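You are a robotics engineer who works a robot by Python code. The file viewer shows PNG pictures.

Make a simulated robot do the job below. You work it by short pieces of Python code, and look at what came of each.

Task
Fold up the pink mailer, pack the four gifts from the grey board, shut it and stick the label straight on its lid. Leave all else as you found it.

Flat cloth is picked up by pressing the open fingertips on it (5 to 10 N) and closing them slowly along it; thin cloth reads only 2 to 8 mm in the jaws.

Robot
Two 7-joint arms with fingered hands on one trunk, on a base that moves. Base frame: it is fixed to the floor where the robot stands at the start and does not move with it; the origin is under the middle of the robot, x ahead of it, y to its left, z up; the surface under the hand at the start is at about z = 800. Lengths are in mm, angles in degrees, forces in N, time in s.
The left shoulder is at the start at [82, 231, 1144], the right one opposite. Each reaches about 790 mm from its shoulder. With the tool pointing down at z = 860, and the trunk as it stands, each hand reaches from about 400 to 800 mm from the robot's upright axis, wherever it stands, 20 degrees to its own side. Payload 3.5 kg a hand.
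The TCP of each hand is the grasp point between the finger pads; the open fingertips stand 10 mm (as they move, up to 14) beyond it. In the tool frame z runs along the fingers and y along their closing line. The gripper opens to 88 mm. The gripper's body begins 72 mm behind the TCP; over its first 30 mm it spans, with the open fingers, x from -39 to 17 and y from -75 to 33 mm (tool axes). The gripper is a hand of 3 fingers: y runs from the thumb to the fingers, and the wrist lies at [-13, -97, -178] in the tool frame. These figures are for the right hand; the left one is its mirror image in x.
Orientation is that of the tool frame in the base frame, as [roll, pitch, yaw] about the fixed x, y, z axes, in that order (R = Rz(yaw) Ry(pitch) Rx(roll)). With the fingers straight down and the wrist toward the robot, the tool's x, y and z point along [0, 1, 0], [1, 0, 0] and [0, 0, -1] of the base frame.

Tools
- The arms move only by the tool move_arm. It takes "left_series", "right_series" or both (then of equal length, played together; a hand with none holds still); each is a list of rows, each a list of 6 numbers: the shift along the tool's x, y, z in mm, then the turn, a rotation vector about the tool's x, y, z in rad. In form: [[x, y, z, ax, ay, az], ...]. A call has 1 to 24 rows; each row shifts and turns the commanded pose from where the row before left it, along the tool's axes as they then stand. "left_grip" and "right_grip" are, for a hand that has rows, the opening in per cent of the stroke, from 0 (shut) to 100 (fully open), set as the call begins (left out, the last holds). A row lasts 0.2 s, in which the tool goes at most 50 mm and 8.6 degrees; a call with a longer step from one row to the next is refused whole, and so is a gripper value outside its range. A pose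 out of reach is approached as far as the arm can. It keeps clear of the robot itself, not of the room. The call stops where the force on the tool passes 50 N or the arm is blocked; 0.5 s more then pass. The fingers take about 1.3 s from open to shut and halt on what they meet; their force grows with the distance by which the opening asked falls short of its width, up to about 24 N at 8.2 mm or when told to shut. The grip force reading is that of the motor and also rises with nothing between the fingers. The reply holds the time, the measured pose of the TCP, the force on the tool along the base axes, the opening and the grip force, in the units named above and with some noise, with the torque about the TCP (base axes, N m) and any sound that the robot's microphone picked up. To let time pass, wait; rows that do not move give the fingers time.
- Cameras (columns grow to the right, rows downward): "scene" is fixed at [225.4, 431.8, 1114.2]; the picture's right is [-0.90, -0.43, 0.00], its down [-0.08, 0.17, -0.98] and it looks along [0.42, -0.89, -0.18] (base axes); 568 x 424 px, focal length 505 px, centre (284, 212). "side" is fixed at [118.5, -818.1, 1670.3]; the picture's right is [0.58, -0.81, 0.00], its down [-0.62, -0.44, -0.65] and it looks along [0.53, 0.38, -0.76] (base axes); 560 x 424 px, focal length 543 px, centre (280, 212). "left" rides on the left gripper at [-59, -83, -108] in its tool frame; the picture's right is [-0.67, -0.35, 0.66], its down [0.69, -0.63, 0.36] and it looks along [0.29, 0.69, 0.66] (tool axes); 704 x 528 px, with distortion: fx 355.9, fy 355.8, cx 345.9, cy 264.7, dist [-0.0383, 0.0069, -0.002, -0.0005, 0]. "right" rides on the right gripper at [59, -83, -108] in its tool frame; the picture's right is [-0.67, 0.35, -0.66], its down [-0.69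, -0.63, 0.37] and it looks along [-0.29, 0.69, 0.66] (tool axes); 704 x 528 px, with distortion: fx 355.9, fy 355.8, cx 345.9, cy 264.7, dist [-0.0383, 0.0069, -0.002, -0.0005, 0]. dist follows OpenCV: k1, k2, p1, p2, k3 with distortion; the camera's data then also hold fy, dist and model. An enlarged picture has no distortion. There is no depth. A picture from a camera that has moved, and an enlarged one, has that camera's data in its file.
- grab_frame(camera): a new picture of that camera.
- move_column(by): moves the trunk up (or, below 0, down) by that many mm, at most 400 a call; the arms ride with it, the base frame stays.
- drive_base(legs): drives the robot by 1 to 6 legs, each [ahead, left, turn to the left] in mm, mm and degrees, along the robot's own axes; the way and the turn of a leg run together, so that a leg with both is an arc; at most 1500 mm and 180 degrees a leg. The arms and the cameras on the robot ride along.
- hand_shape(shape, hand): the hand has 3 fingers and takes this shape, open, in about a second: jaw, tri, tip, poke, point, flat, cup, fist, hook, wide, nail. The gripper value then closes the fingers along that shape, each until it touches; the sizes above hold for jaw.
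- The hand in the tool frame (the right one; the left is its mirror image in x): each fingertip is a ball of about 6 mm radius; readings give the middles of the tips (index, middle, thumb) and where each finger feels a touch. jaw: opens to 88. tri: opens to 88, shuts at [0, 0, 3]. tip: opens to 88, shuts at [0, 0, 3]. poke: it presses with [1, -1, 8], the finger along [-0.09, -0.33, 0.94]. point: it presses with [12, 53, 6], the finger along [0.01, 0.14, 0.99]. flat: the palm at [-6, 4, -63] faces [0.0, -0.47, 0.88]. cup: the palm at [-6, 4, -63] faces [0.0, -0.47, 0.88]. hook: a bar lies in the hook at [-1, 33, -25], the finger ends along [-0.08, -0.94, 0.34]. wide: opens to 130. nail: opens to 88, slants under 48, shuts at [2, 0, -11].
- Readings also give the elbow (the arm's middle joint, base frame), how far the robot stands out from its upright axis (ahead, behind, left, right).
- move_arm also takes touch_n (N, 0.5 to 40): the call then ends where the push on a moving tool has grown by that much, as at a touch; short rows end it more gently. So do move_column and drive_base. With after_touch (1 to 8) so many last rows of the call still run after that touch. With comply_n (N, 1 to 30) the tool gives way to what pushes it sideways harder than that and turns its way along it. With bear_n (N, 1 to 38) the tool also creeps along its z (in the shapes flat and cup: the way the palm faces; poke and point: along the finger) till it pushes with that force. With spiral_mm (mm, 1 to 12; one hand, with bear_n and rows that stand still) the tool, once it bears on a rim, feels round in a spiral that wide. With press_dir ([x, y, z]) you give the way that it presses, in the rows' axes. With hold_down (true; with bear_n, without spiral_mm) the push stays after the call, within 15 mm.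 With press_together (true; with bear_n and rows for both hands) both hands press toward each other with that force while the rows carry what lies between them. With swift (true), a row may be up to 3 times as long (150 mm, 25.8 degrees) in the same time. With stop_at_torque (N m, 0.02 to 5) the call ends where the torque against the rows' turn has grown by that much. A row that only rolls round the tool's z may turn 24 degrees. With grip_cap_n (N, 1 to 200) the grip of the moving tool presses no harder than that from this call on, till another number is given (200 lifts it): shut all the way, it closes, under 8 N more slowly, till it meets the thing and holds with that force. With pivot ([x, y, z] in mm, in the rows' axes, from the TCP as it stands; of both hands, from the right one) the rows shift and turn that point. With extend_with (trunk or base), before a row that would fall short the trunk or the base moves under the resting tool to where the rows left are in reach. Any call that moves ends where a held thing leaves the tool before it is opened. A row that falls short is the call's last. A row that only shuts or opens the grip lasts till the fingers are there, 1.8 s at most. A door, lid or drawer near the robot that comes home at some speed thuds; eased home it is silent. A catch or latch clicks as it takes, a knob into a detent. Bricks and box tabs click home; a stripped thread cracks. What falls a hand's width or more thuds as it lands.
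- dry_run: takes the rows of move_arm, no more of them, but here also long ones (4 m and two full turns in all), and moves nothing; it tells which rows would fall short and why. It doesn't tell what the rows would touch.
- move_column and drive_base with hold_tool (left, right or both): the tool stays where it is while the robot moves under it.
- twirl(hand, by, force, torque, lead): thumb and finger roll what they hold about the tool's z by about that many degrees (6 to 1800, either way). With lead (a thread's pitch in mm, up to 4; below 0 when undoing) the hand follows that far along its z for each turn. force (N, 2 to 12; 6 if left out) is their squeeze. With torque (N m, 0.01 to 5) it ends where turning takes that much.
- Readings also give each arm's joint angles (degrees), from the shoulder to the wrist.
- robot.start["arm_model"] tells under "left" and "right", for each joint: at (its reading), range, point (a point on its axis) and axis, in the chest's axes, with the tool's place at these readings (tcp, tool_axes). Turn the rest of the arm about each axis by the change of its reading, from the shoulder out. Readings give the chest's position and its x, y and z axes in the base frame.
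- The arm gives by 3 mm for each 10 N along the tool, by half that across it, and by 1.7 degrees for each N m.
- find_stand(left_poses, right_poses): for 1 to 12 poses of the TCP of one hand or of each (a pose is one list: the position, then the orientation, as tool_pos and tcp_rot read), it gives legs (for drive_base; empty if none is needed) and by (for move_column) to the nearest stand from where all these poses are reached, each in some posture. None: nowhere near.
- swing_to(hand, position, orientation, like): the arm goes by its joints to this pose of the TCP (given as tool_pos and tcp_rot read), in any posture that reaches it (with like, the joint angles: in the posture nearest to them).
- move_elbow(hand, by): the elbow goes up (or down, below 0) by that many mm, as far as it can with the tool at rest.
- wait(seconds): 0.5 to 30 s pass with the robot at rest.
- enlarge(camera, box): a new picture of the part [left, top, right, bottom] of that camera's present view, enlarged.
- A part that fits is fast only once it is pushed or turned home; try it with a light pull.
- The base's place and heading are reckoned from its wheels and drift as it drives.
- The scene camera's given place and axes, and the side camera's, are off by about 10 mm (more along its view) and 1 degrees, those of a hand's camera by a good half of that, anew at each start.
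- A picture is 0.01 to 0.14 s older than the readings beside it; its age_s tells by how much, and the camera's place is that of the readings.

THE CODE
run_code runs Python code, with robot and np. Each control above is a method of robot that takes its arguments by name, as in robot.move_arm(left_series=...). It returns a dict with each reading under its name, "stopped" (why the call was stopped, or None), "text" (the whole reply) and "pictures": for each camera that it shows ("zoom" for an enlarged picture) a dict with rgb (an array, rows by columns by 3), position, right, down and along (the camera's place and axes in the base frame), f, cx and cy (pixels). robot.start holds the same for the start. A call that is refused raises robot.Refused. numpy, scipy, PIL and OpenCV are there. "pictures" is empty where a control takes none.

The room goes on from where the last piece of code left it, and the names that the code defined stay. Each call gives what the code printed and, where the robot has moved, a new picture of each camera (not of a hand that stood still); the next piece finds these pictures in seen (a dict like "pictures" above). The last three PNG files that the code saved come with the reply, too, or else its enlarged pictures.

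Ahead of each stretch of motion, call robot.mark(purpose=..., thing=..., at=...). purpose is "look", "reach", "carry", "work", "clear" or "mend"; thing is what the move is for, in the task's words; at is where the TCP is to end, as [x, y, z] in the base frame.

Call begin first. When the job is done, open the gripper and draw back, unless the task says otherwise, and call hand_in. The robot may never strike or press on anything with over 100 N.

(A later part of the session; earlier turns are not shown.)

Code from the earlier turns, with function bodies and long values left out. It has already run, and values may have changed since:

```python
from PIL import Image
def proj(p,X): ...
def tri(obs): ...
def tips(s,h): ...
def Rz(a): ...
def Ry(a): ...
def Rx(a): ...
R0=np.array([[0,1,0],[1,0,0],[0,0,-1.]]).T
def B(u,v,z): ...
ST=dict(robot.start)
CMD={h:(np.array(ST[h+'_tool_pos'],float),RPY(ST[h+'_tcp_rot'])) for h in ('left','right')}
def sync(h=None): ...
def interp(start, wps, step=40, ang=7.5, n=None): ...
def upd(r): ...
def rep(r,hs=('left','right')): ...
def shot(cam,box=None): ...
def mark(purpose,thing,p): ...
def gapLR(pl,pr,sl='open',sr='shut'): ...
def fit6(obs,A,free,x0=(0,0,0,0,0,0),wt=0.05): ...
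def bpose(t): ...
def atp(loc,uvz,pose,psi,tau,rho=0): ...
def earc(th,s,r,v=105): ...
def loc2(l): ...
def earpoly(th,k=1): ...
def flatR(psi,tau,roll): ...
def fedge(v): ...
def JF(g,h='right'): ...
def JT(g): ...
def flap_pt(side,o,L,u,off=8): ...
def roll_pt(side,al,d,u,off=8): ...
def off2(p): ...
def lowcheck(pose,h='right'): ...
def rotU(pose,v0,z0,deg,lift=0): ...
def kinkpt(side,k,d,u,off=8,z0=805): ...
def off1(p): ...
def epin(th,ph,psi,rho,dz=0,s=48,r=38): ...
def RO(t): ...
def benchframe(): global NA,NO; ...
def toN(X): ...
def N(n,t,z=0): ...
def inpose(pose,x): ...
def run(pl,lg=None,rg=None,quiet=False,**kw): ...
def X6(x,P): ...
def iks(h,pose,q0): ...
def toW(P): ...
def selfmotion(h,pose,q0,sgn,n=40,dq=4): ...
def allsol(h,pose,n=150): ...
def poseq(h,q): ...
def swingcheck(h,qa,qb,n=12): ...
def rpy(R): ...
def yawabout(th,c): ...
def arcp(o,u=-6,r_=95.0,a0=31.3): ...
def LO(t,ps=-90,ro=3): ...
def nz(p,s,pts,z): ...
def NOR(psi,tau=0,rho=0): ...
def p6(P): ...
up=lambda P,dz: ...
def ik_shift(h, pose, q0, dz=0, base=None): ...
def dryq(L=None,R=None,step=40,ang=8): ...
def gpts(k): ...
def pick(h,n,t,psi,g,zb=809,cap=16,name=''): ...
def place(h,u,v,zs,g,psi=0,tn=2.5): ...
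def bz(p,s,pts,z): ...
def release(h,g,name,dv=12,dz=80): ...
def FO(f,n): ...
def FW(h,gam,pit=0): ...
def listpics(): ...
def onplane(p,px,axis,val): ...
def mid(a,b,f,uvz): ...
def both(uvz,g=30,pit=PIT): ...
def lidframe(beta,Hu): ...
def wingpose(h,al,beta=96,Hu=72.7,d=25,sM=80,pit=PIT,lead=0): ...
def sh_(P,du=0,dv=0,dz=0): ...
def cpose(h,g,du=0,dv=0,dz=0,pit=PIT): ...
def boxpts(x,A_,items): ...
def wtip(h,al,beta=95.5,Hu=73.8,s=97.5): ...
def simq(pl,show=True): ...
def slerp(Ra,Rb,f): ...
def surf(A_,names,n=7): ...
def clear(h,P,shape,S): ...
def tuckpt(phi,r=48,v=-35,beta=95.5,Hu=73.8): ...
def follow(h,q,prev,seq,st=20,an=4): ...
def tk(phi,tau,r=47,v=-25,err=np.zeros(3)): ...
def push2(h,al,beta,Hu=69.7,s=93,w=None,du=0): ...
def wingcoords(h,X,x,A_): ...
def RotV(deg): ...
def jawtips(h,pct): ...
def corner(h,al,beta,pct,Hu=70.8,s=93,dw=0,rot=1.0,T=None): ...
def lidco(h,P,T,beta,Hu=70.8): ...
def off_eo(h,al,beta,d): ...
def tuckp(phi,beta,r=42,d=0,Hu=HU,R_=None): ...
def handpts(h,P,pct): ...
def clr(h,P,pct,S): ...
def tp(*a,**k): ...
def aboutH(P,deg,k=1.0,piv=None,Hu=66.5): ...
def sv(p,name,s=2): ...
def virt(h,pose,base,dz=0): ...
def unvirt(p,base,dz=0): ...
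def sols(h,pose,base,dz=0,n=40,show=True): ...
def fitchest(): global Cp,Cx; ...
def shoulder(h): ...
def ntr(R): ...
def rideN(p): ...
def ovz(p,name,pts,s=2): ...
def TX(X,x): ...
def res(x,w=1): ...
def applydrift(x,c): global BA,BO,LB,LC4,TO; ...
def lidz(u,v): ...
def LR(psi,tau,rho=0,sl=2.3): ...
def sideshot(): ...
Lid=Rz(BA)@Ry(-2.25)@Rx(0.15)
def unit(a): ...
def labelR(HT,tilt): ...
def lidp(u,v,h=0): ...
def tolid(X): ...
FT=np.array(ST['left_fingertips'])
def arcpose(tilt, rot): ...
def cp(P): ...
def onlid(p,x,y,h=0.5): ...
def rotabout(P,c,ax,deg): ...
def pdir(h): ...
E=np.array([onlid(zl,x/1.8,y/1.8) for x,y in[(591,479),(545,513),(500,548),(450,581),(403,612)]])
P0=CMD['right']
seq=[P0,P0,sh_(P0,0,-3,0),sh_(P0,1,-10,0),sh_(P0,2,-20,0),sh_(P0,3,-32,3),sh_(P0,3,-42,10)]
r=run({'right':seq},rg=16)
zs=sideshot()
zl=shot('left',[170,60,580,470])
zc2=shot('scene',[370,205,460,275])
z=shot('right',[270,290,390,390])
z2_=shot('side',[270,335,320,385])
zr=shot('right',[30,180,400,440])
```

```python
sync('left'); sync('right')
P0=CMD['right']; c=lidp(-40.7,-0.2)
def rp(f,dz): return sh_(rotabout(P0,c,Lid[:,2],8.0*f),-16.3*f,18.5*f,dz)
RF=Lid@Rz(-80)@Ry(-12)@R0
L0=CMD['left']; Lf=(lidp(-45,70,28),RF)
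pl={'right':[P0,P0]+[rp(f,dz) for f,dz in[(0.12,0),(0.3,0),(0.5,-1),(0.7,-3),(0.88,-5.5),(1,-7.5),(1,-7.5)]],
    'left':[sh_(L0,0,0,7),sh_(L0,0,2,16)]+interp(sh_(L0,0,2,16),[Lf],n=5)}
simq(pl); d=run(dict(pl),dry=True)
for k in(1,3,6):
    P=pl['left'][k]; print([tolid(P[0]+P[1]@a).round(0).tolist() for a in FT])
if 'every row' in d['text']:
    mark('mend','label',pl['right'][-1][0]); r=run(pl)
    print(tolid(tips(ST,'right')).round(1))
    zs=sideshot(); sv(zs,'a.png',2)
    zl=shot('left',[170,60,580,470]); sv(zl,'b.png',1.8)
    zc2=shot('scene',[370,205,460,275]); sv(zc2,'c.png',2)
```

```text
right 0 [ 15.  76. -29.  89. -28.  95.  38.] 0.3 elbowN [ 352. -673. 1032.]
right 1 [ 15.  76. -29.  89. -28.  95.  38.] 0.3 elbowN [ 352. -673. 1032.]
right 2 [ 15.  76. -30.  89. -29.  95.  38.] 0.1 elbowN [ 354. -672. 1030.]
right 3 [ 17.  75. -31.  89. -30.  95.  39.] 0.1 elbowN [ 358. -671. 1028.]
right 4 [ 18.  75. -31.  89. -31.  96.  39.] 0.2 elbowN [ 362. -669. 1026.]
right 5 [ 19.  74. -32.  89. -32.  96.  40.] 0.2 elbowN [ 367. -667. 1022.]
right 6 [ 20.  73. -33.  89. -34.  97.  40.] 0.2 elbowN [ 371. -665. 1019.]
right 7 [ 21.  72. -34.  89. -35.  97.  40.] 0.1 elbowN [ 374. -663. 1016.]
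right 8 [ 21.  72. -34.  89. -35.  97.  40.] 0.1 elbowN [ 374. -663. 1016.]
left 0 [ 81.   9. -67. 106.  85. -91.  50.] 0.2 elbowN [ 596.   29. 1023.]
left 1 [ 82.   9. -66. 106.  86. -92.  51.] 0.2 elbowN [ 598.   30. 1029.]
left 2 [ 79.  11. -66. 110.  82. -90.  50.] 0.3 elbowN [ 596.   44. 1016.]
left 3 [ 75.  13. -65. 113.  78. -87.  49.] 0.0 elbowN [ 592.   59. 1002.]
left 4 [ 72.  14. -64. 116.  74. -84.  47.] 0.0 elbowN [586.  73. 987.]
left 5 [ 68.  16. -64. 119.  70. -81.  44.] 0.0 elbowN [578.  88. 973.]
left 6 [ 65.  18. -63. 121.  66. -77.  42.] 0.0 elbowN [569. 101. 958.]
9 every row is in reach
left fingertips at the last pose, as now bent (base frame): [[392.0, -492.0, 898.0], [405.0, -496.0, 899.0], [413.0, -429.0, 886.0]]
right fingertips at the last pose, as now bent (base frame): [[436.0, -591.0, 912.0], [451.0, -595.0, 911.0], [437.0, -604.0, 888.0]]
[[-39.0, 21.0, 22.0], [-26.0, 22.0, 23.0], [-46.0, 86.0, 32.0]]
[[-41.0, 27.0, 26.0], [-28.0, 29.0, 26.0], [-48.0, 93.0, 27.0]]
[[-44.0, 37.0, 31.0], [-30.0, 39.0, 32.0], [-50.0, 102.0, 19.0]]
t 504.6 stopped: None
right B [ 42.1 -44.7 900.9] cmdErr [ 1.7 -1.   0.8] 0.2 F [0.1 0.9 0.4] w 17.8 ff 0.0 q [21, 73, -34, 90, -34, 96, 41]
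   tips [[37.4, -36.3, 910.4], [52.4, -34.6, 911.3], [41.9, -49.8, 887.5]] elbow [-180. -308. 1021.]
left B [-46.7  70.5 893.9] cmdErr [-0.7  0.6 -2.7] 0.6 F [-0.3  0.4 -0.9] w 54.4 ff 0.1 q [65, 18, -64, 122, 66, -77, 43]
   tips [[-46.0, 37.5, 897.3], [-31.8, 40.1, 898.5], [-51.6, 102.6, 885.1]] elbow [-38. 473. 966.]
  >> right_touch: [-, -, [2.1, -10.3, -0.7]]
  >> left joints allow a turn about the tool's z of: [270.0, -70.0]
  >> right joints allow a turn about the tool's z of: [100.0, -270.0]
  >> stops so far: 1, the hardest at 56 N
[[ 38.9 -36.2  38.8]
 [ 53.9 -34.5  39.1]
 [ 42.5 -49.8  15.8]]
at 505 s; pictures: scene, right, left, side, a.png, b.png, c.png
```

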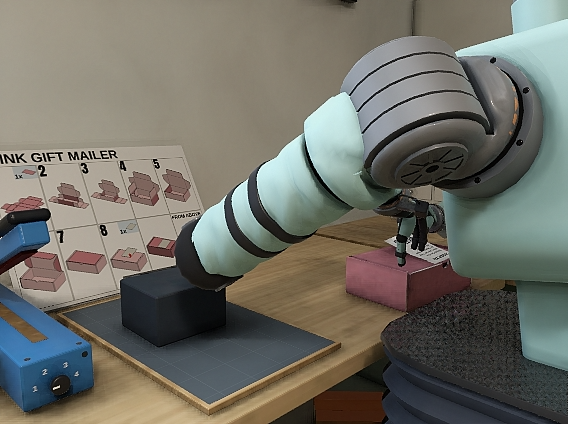

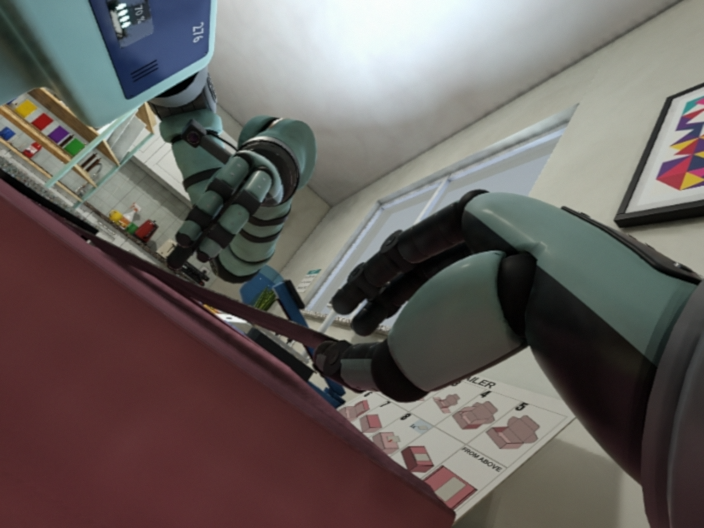

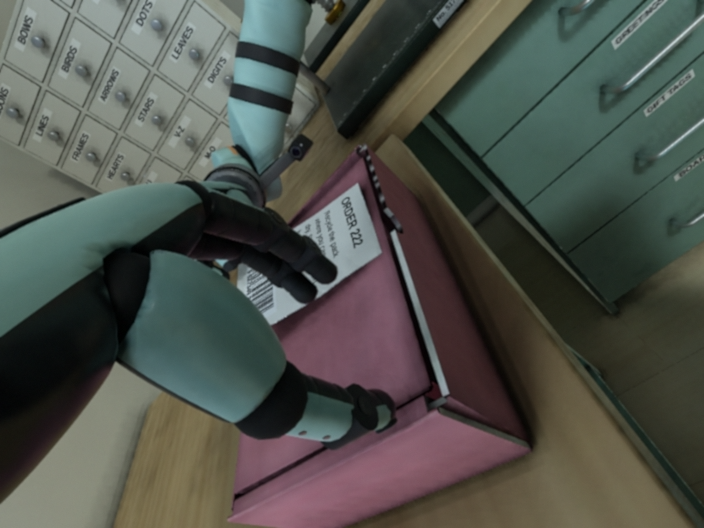

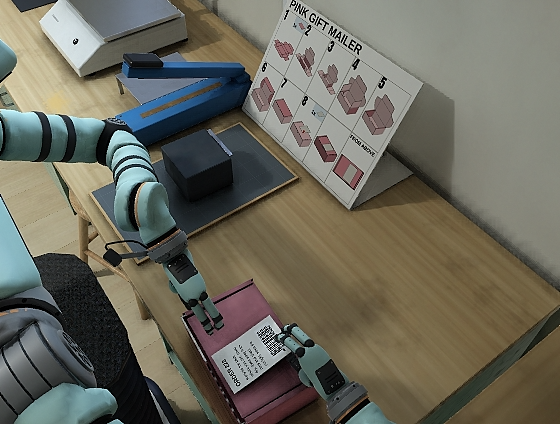

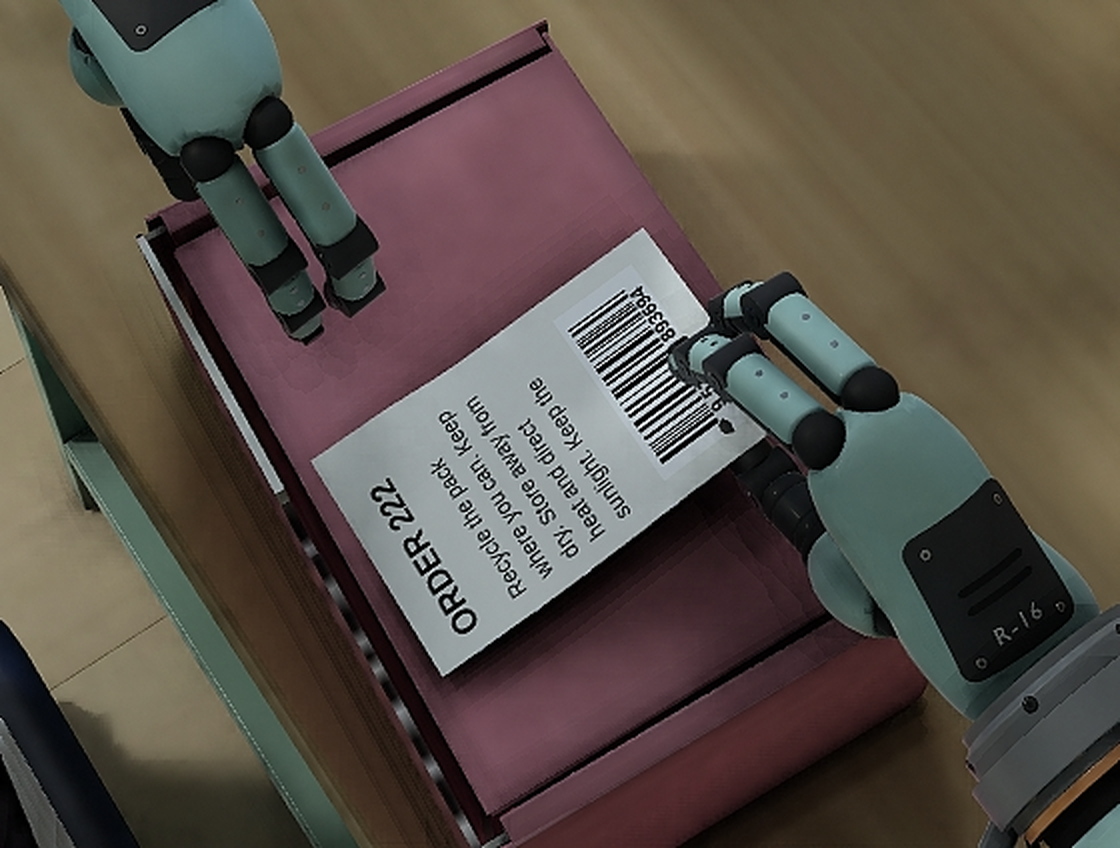

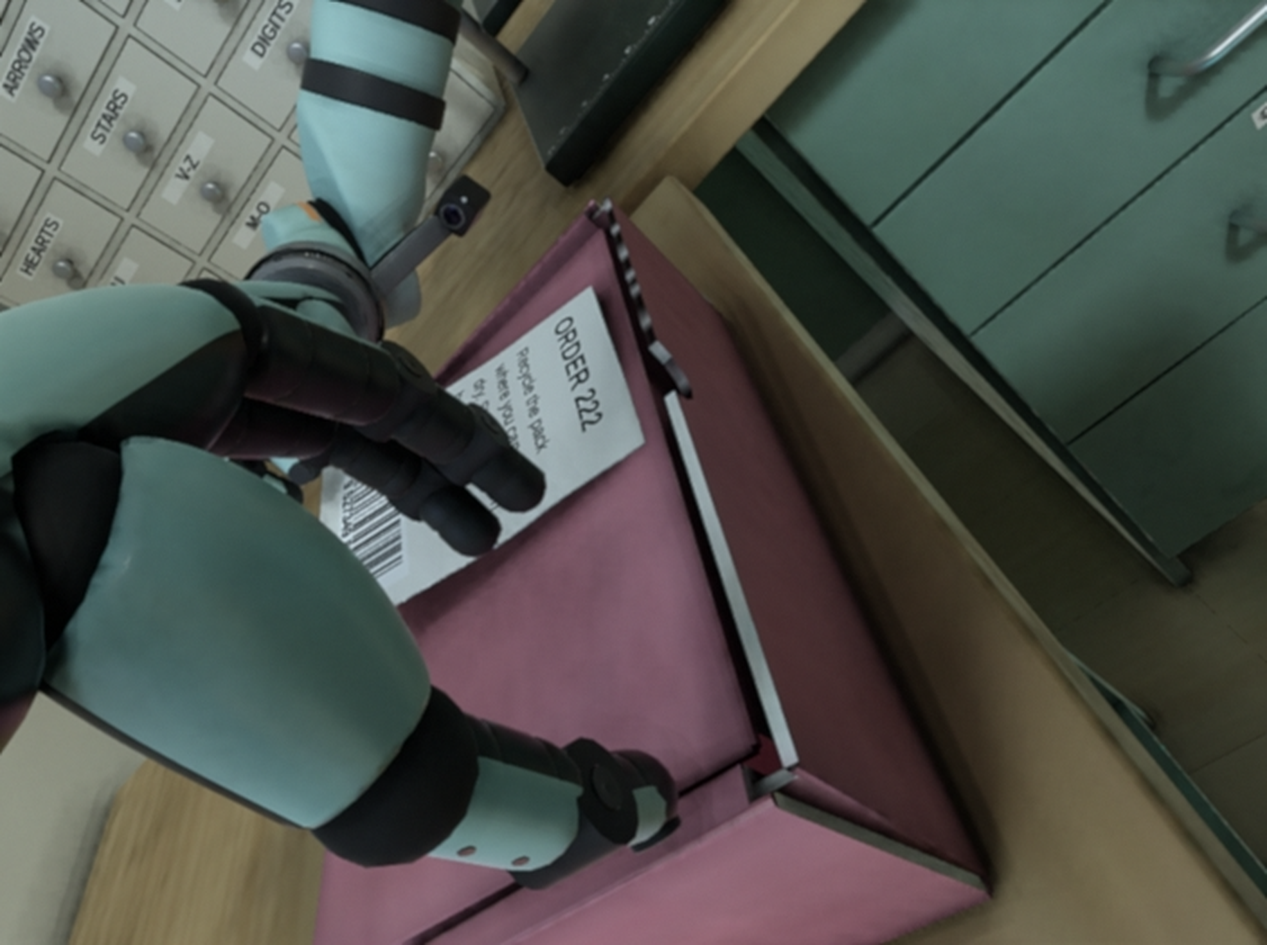

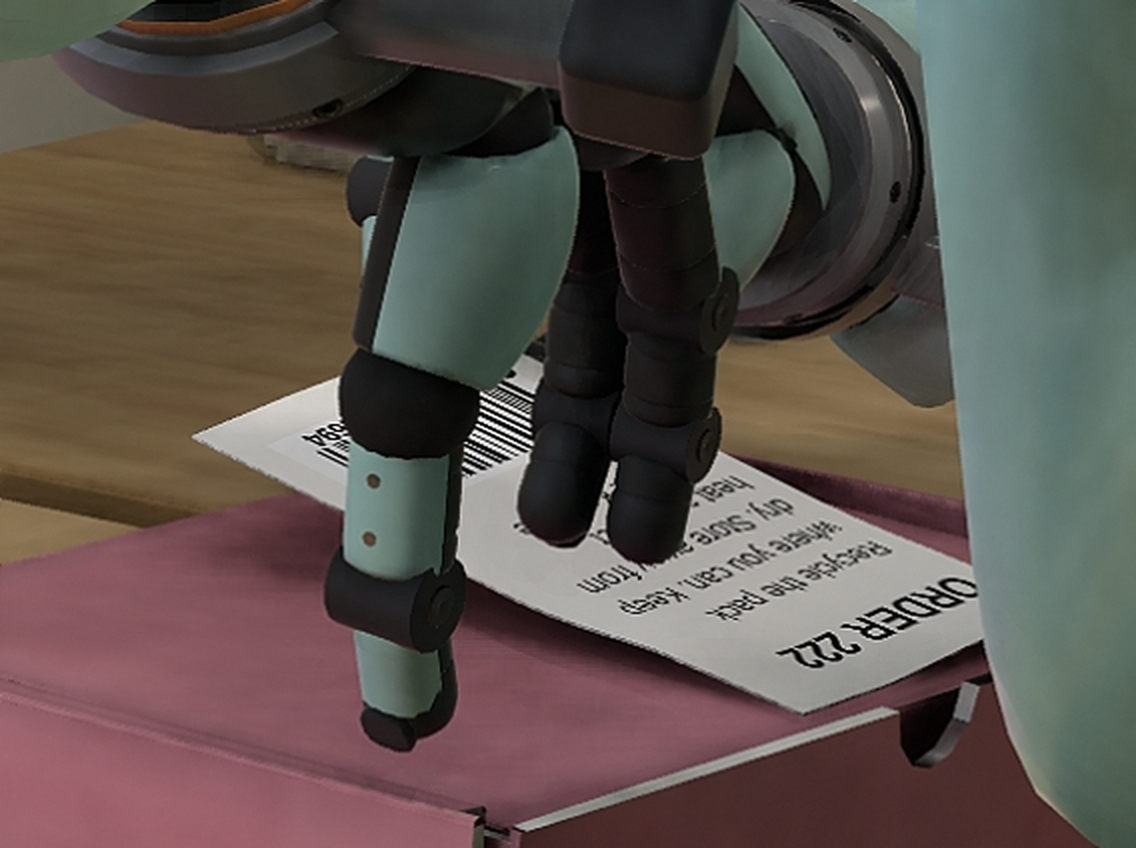

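```python
nl=tolid(tri([(zs,312/2,461/2),(zc2,804/2,714/2),(zl,644/1.8,442/1.8)])[0]); fl=tolid(tri([(zs,643/2,228/2),(zc2,192/2,437/2)])[0]); nr=tolid(tri([(zs,442/2,676/2),(zl,591/1.8,285/1.8)])[0])
print(nl.round(1),fl.round(1),nr.round(1),'yaw',np.degrees(np.arctan2(*(fl-nl)[1::-1])).round(2),np.degrees(np.arctan2(-(nl-nr)[0],(nl-nr)[1])).round(2))
print('side only NL',onlid(zs,312/2,461/2).round(1),'lid',[onlid(zs,x/2,y/2,0).round(1).tolist() for x,y in[(176,250),(549,52),(496,813)]])
print(toN(ST['left_elbow']).round(0))
z=shot('right',[270,290,390,390]); sv(z,'a.png',1.6)
zr=shot('right',[30,180,400,440]); sv(zr,'c.png',1.6)
```

```text
[-59.5  14.7   0.6] [52.1 18.6 18.9] [-57.8 -60.3   4.6] yaw 1.97 1.3
side only NL [-59.7  14.9   0.5] lid [[-63.6, 96.3, 0.0], [63.4, 95.9, 0.0], [-63.4, -98.2, 0.0]]
[571. 101. 966.]
at 505 s; pictures: a.png, c.png
```

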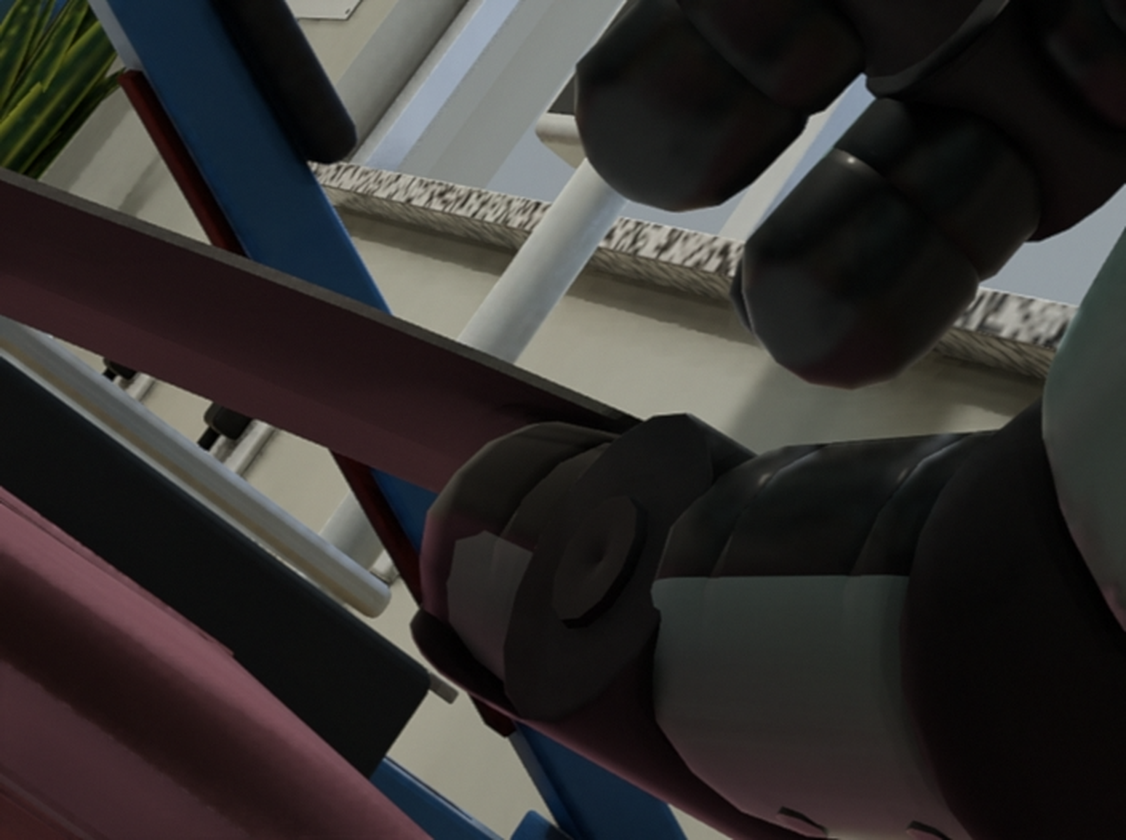

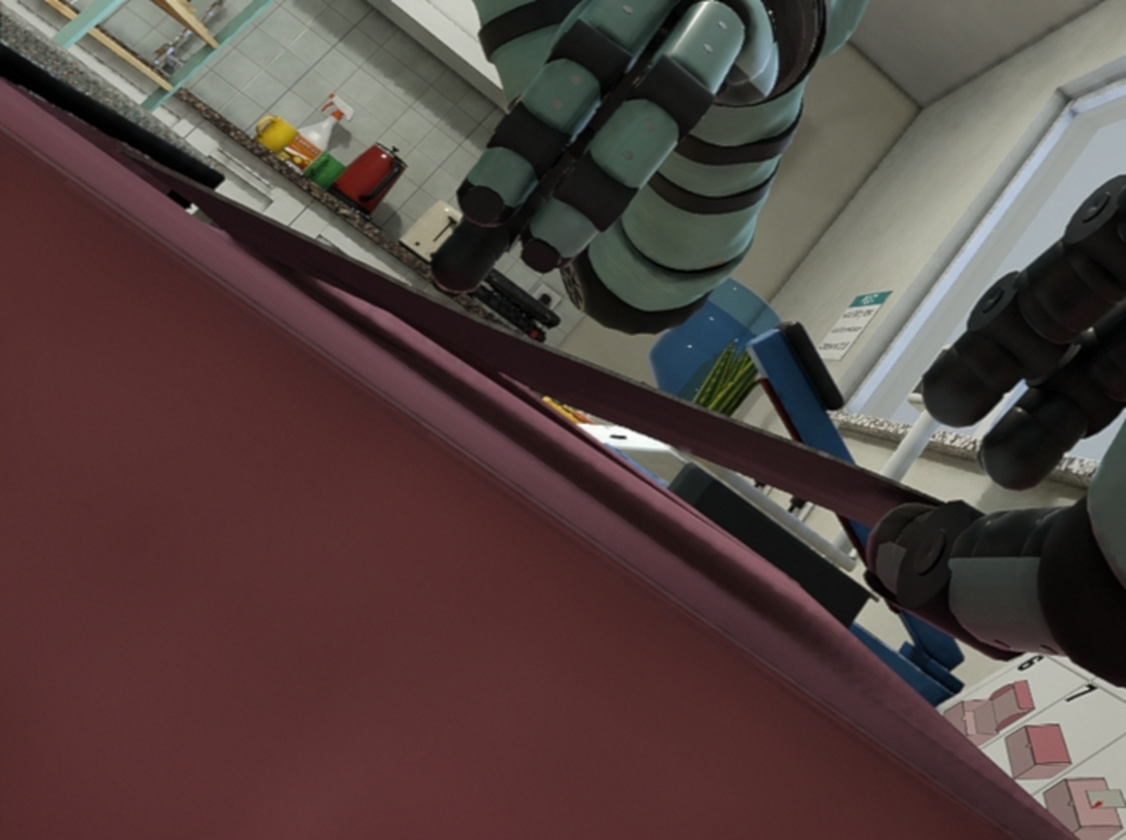

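```python
mark('reach','label',lidp(-45,62,-24))
r=robot.hand_shape(shape='flat',hand='left'); upd(r); rep(r,['left']); print(ST['left_fingertips']); print(tolid(tips(ST,'left')).round(1))
zs=sideshot(); sv(zs,'a.png',2)
zc2=shot('scene',[340,185,470,285]); sv(zc2,'c.png',2)
zl=shot('left'); sv(zl,'b.png',1.4)
```

```text
t 505.5 stopped: None
left B [-46.5  70.6 893.8] cmdErr [-0.5  0.7 -2.8] 0.7 F [ 0.1 -0.2  0.4] w 80.6 ff 0.1 q [65, 18, -64, 122, 66, -77, 43]
   tips [[-45.1, -3.7, 928.3], [-24.7, -9.0, 925.6], [-82.1, 30.2, 936.6]] elbow [-38. 476. 964.]
  >> right_touch: [-, -, [1.8, -9.0, 0.3]]
  >> stops so far: 1, the hardest at 56 N
[[-10.1, 78.9, -19.6], [9.0, 86.8, -14.5], [-40.3, 41.8, -36.9]]
[[-42.8  -3.5  59.8]
 [-22.5  -8.8  56.4]
 [-79.5  30.4  69.5]]
at 506 s; pictures: scene, left, side, a.png, c.png, b.png
```

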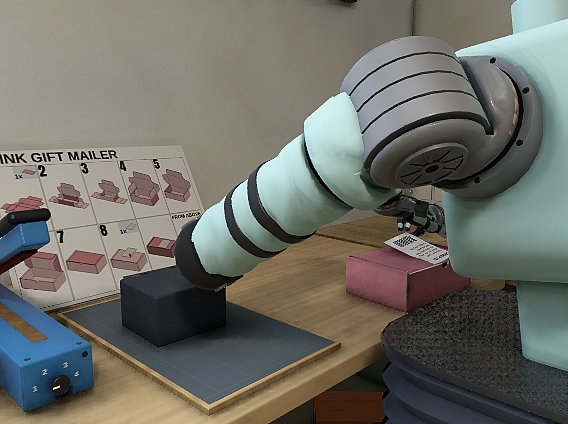

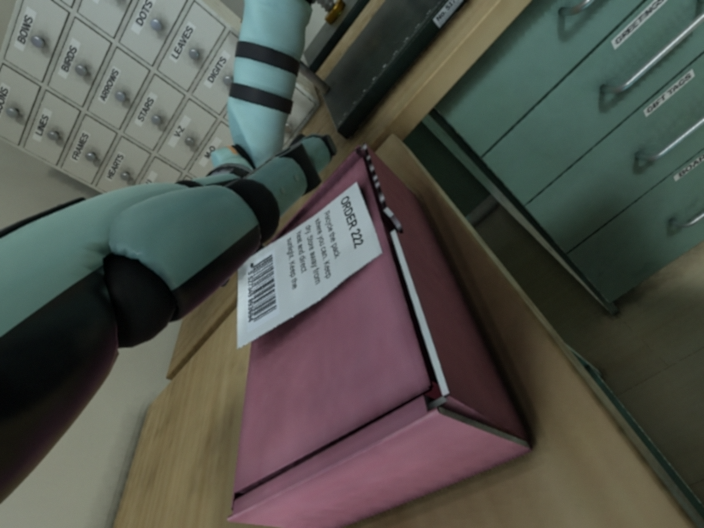

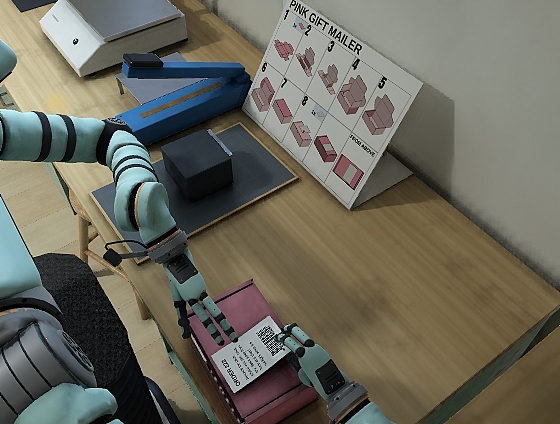

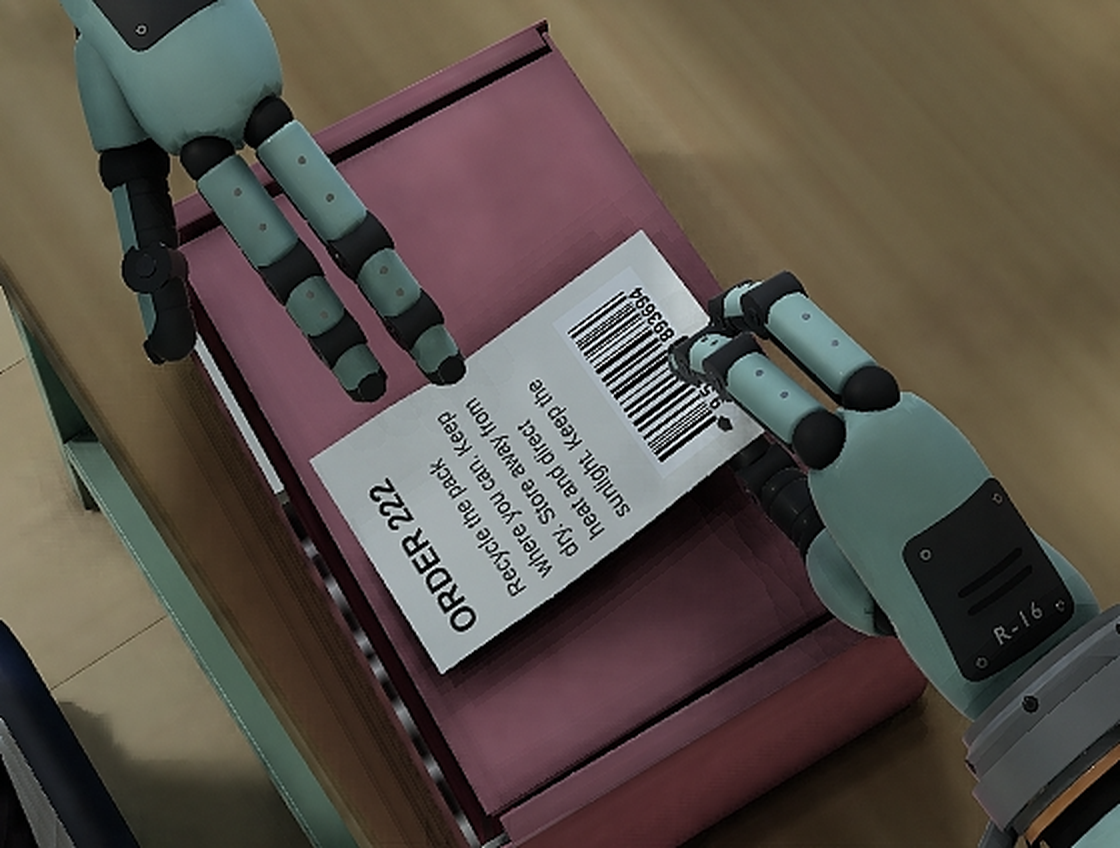

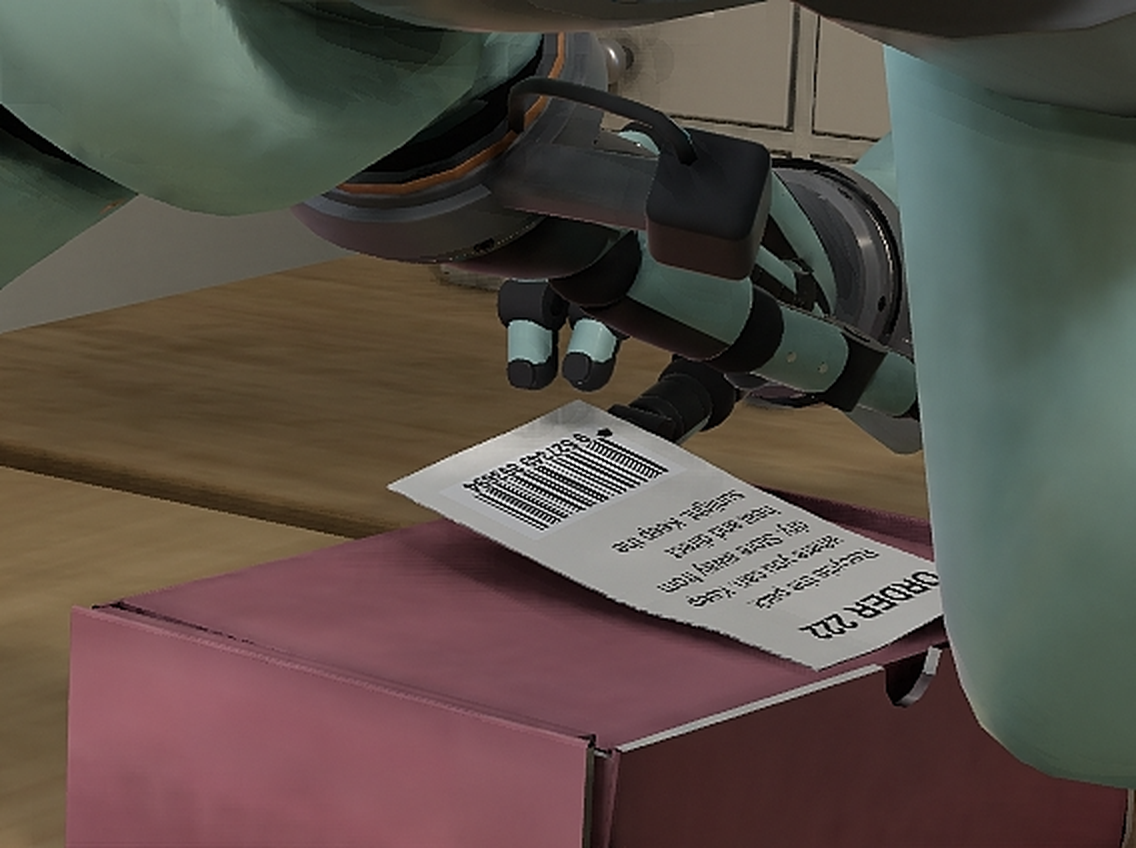

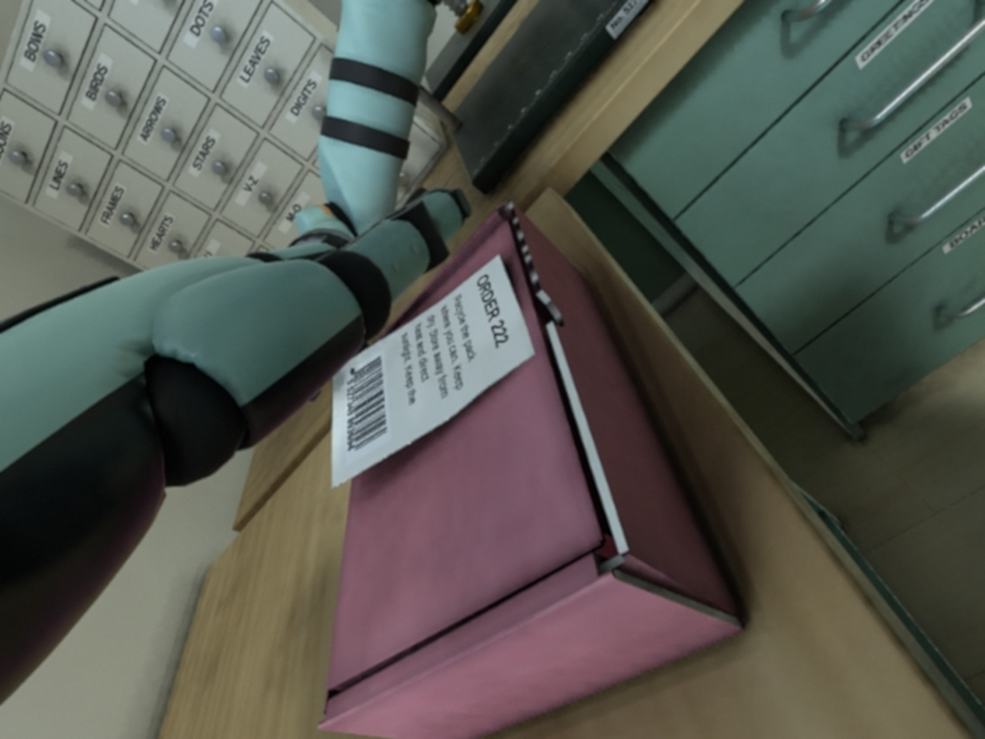

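```python
from scipy.optimize import brentq
FF=np.array(ST['left_fingertips']); ff=(FF[0]+FF[1])/2
def flatR(psi,tau):
    f=lambda ro:((Rz(psi)@Ry(-tau)@Rx(ro)@R0)@(FF[0]-FF[1]))[2]
    ro=brentq(f,-30,30); return Lid@Rz(psi)@Ry(-tau)@Rx(ro)@R0,ro
RF,ro=flatR(-78,-2); print(ro)
def fpose(u,v,h,R=None):
    R=RF if R is None else R
    return (lidp(u,v,h)-R@ff,R)
P=fpose(-31,-19,6.5); print([tolid(P[0]+P[1]@a).round(0).tolist() for a in list(FF)+[(-59,-83,-108),(13,-97,-178),(0,-75,-72),(-25,20,-48)]])
P0=CMD['right']; c=lidp(-3,-21)
def rp(f): return sh_(rotabout(P0,c,Lid[:,2],-1.8*f),2.7*f,0,0)
pl={'right':[rp(0.5),rp(1)],'left':interp(CMD['left'],[fpose(-31,-17,40)],n=3)+[fpose(-31,-19,28),fpose(-31,-19,20)]}
simq(pl); d=run(dict(pl),dry=True)
if 'every row' in d['text']:
    mark('work','label',P[0]); r=run(pl)
    print(tolid(tips(ST,'left')).round(1))
    zs=sideshot(); sv(zs,'a.png',2)
    zc2=shot('scene',[340,185,470,285]); sv(zc2,'c.png',2)
    zl=shot('left',[170,60,580,470]); sv(zl,'b.png',1.8)
```

```text
15.74966143085936
[[-41.0, -17.0, 7.0], [-21.0, -21.0, 6.0], [-82.0, 12.0, 16.0], [-144.0, 124.0, 84.0], [-97.0, 145.0, 171.0], [-77.0, 131.0, 65.0], [-75.0, 35.0, 32.0]]
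right 0 [ 21.  72. -34.  89. -34.  96.  40.] 0.1 elbowN [ 372. -664. 1017.]
right 1 [ 20.  73. -33.  89. -33.  96.  40.] 0.1 elbowN [ 370. -664. 1017.]
left 0 [ 69.  15. -66. 121.  65. -85.  48.] 0.0 elbowN [580.  82. 976.]
left 1 [ 74.  13. -68. 120.  66. -93.  54.] 0.0 elbowN [587.  61. 992.]
left 2 [  78.    9.  -71.  118.   69. -101.   59.] 0.0 elbowN [ 592.   38. 1009.]
left 3 [ 77.   9. -72. 117.  66. -99.  58.] 0.0 elbowN [ 588.   38. 1001.]
left 4 [ 76.   9. -73. 117.  65. -98.  58.] 0.2 elbowN [586.  40. 996.]
5 every row is in reach
left fingertips at the last pose, as now bent (base frame): [[373.0, -542.0, 885.0], [391.0, -554.0, 886.0], [347.0, -499.0, 894.0]]
right fingertips at the last pose, as now bent (base frame): [[438.0, -593.0, 912.0], [452.0, -598.0, 911.0], [437.0, -606.0, 887.0]]
t 507.0 stopped: None
right B [ 43.3 -43.4 902.5] cmdErr [0.9 1.7 2.4] 0.2 F [ 0.  -0.5  0.4] w 15.0 ff 0.1 q [20, 73, -33, 91, -32, 94, 41]
   tips [[38.8, -34.9, 912.0], [53.9, -33.6, 912.9], [43.0, -48.5, 887.8]] elbow [-183. -309. 1020.]
left B [-44.6  63.5 873.7] cmdErr [-1.  -0.1 -1.6] 0.6 F [ 0.4 -0.   0.1] w 0.1 ff 0.0 q [75, 9, -73, 118, 65, -99, 58]
   tips [[-43.1, -19.1, 887.4], [-20.8, -20.9, 884.9], [-77.4, 7.3, 899.1]] elbow [-19. 416. 995.]
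  >> right_touch: [-, -, [0.7, -9.7, 0.3]]
  >> left joints allow a turn about the tool's z of: [120.0, -60.0]
  >> right joints allow a turn about the tool's z of: [100.0, -270.0]
  >> stops so far: 1, the hardest at 56 N
[[-42.4 -19.1  19. ]
 [-20.2 -20.8  15.5]
 [-76.2   7.4  31.9]]
at 507 s; pictures: scene, left, side, a.png, c.png, b.png
```

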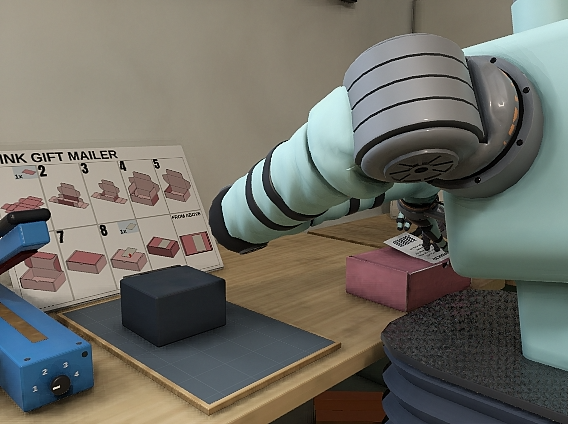

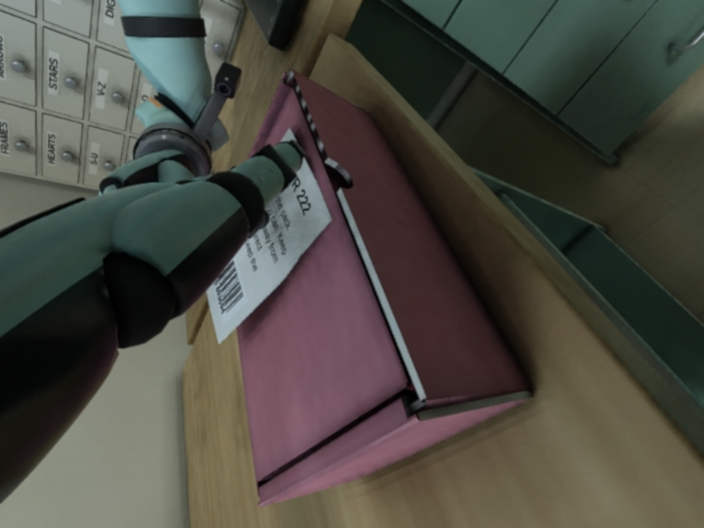

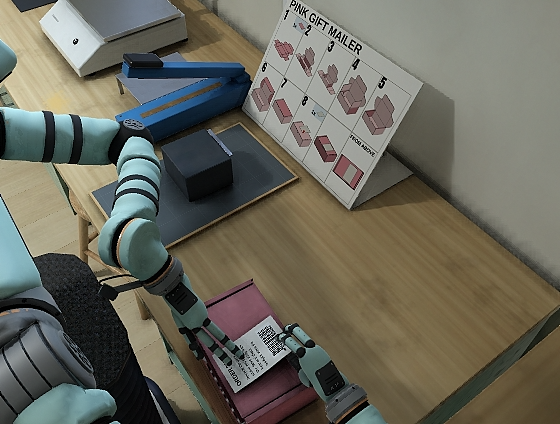

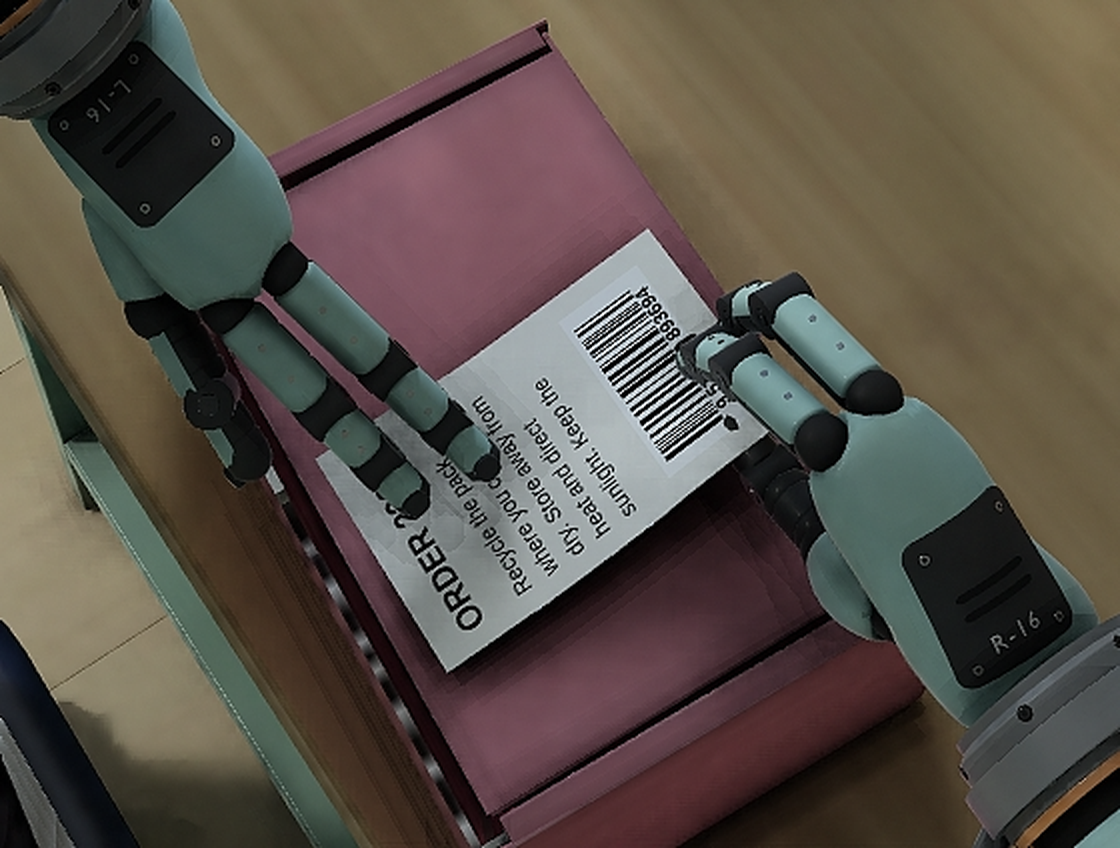

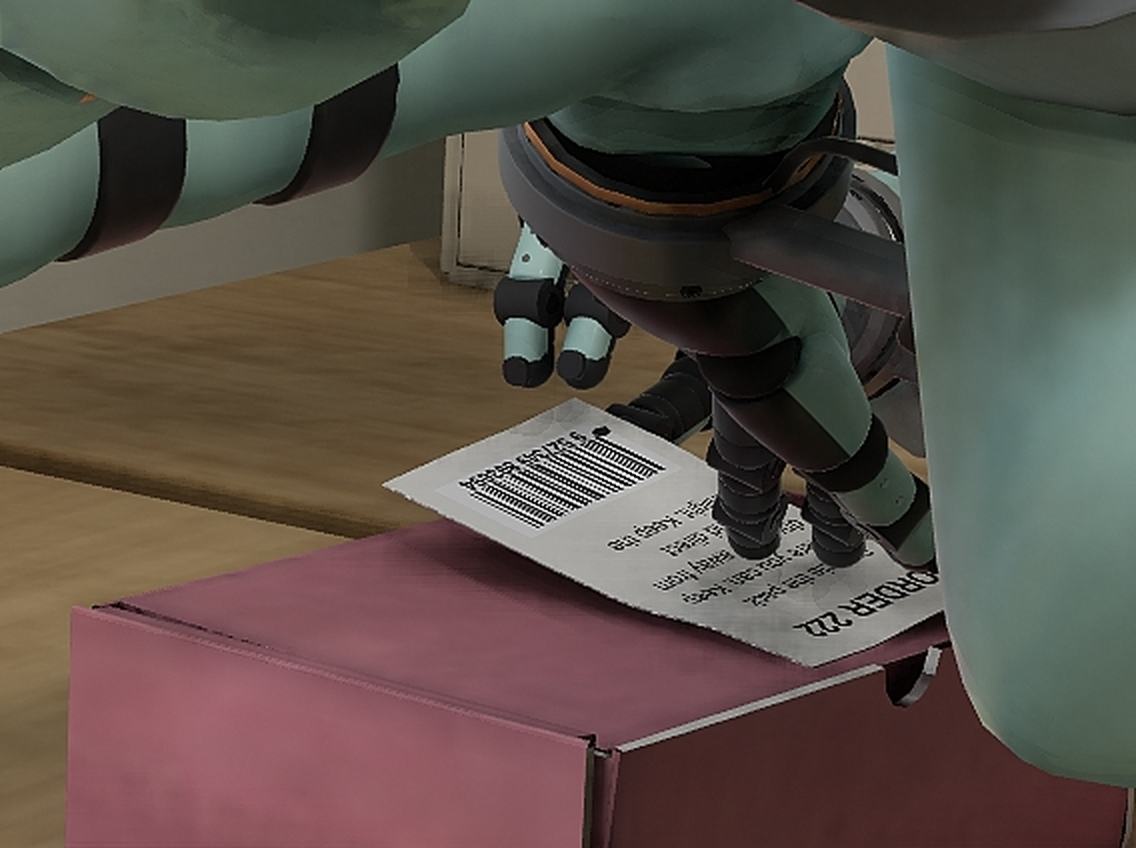

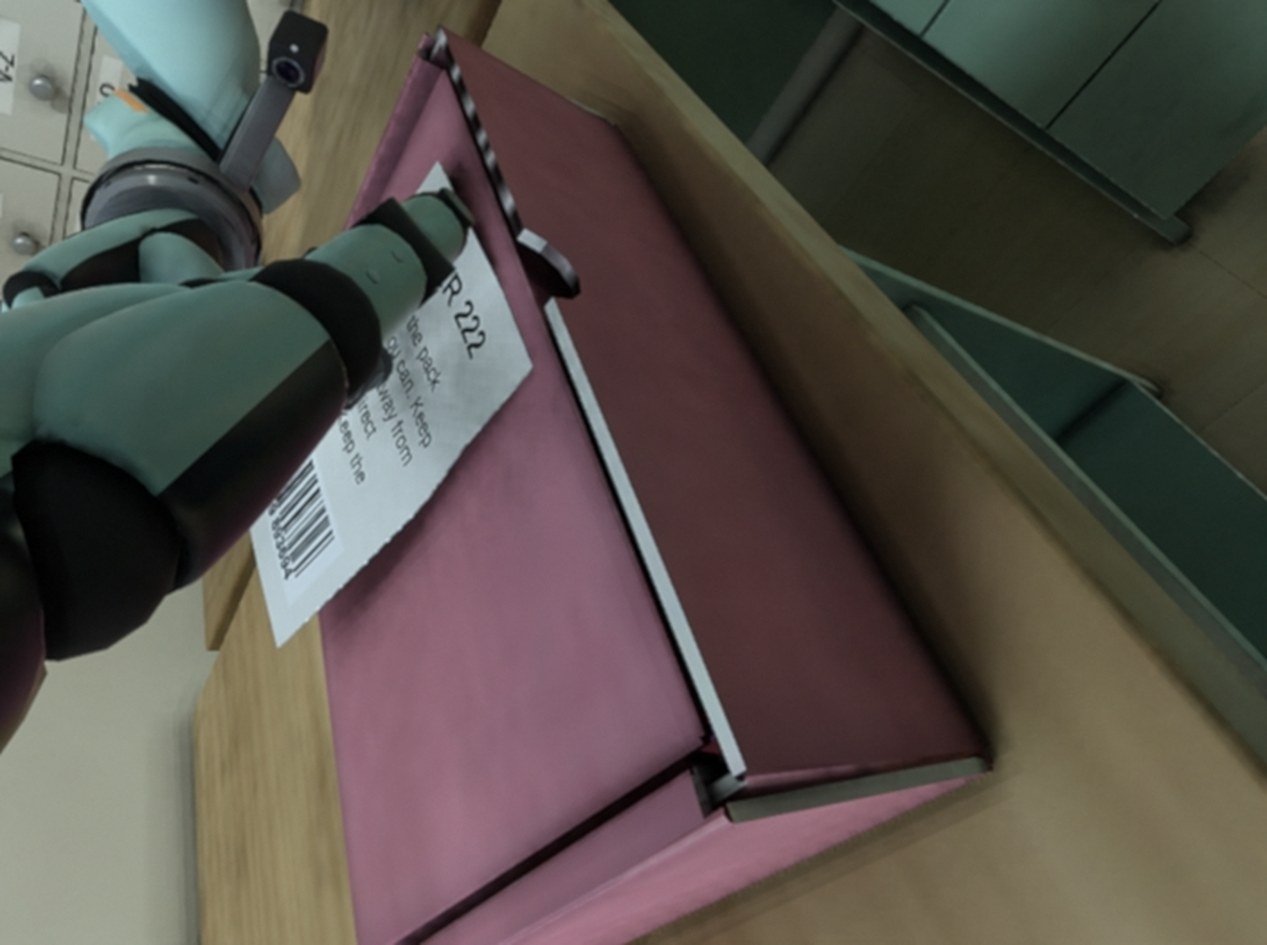

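```python
nl=tolid(tri([(zs,316/2,458/2),(zc2,812/2,667/2)])[0]); fl=tolid(tri([(zs,649/2,228/2),(zc2,383/2,485/2)])[0]); nr=tolid(tri([(zs,447/2,672/2),(zl,439/1.8,162/1.8)])[0])
print(nl.round(1),fl.round(1),nr.round(1),'yaw',np.degrees(np.arctan2(*(fl-nl)[1::-1])).round(2),np.degrees(np.arctan2(-(nl-nr)[0],(nl-nr)[1])).round(2))
nl2=tolid(tri([(zs,316/2,458/2),(zl,533/1.8,368/1.8)])[0]); fl2=tolid(tri([(zs,649/2,228/2),(zl,277/1.8,647/1.8)])[0]); print(nl2.round(1),fl2.round(1),np.degrees(np.arctan2(*(fl2-nl2)[1::-1])).round(2))
print(ST['left_fingertips'],ST['right_fingertips'])
```

```text
[-58.5  15.    0.5] [53.9 18.7 16.4] [-56.3 -60.1   4.8] yaw 1.89 1.65
[-58.4  15.    0.8] [53.6 18.2 16.5] 1.63
[[-10.0, 80.5, -21.0], [9.6, 87.0, -12.1], [-33.3, 47.0, -39.6]] [[4.4, 12.3, 3.4], [-10.6, 14.0, 2.4], [-0.3, -15.4, 2.5]]
at 507 s; pictures: none, as the robot has not moved
```

```python
FF=np.array(ST['left_fingertips']); ff=(FF[0]+FF[1])/2
RF=Lid@Rz(-78)@Ry(4)@Rx(20)@R0
P=fpose(-26,-21,6.5); print([tolid(P[0]+P[1]@a).round(0).tolist() for a in FF])
P0=CMD['right']; c=lidp(-58,15)
def rp(f): return sh_(rotabout(P0,c,Lid[:,2],-1.9*f),3.0*f,-0.5*f,-2.5*f)
mark('work','label',P[0])
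r=run({'right':[rp(0.5),rp(1),rp(1)],'left':[fpose(-28,-21,19),fpose(-26,-21,18.5),fpose(-26,-21,16)]},quiet=True)
print(tolid(tips(ST,'right')).round(1),tolid(tips(ST,'left')).round(1))
zs=sideshot(); sv(zs,'a.png',2)
zc2=shot('scene',[340,185,470,285]); sv(zc2,'c.png',2)
def lidrect(p,name,u0=-63.4,u1=63.4,v0=-97,v1=96,h=0.5,s=5):
    # top view of the lid plane from one picture
    import cv2
    us=np.arange(80,-80,-1/s); vs=np.arange(115,-115,-1/s); U,V=np.meshgrid(us,vs,indexing='ij')
    X=B(0,0,870.2)+np.stack([U.ravel(),V.ravel(),np.full(U.size,h)],1)@Lid.T
    uv=proj(p,X).reshape(U.shape+(2,)).astype(np.float32)
    im=cv2.remap(np.asarray(p['rgb']).astype(np.uint8),uv[...,0],uv[...,1],cv2.INTER_CUBIC)
    Image.fromarray(im).save(name); return im
im=lidrect(zs,'b.png')
```

```text
[[-37.0, -20.0, 8.0], [-15.0, -22.0, 5.0], [-72.0, 6.0, 19.0]]
[[ 40.8 -40.5  37.9]
 [ 55.9 -39.8  38.1]
 [ 43.3 -54.5  15. ]] [[-38.1 -20.8  14.3]
 [-16.9 -21.4  12.7]
 [-72.6   5.1  26.5]]
at 508 s; pictures: scene, right, left, side, a.png, c.png, b.png
```

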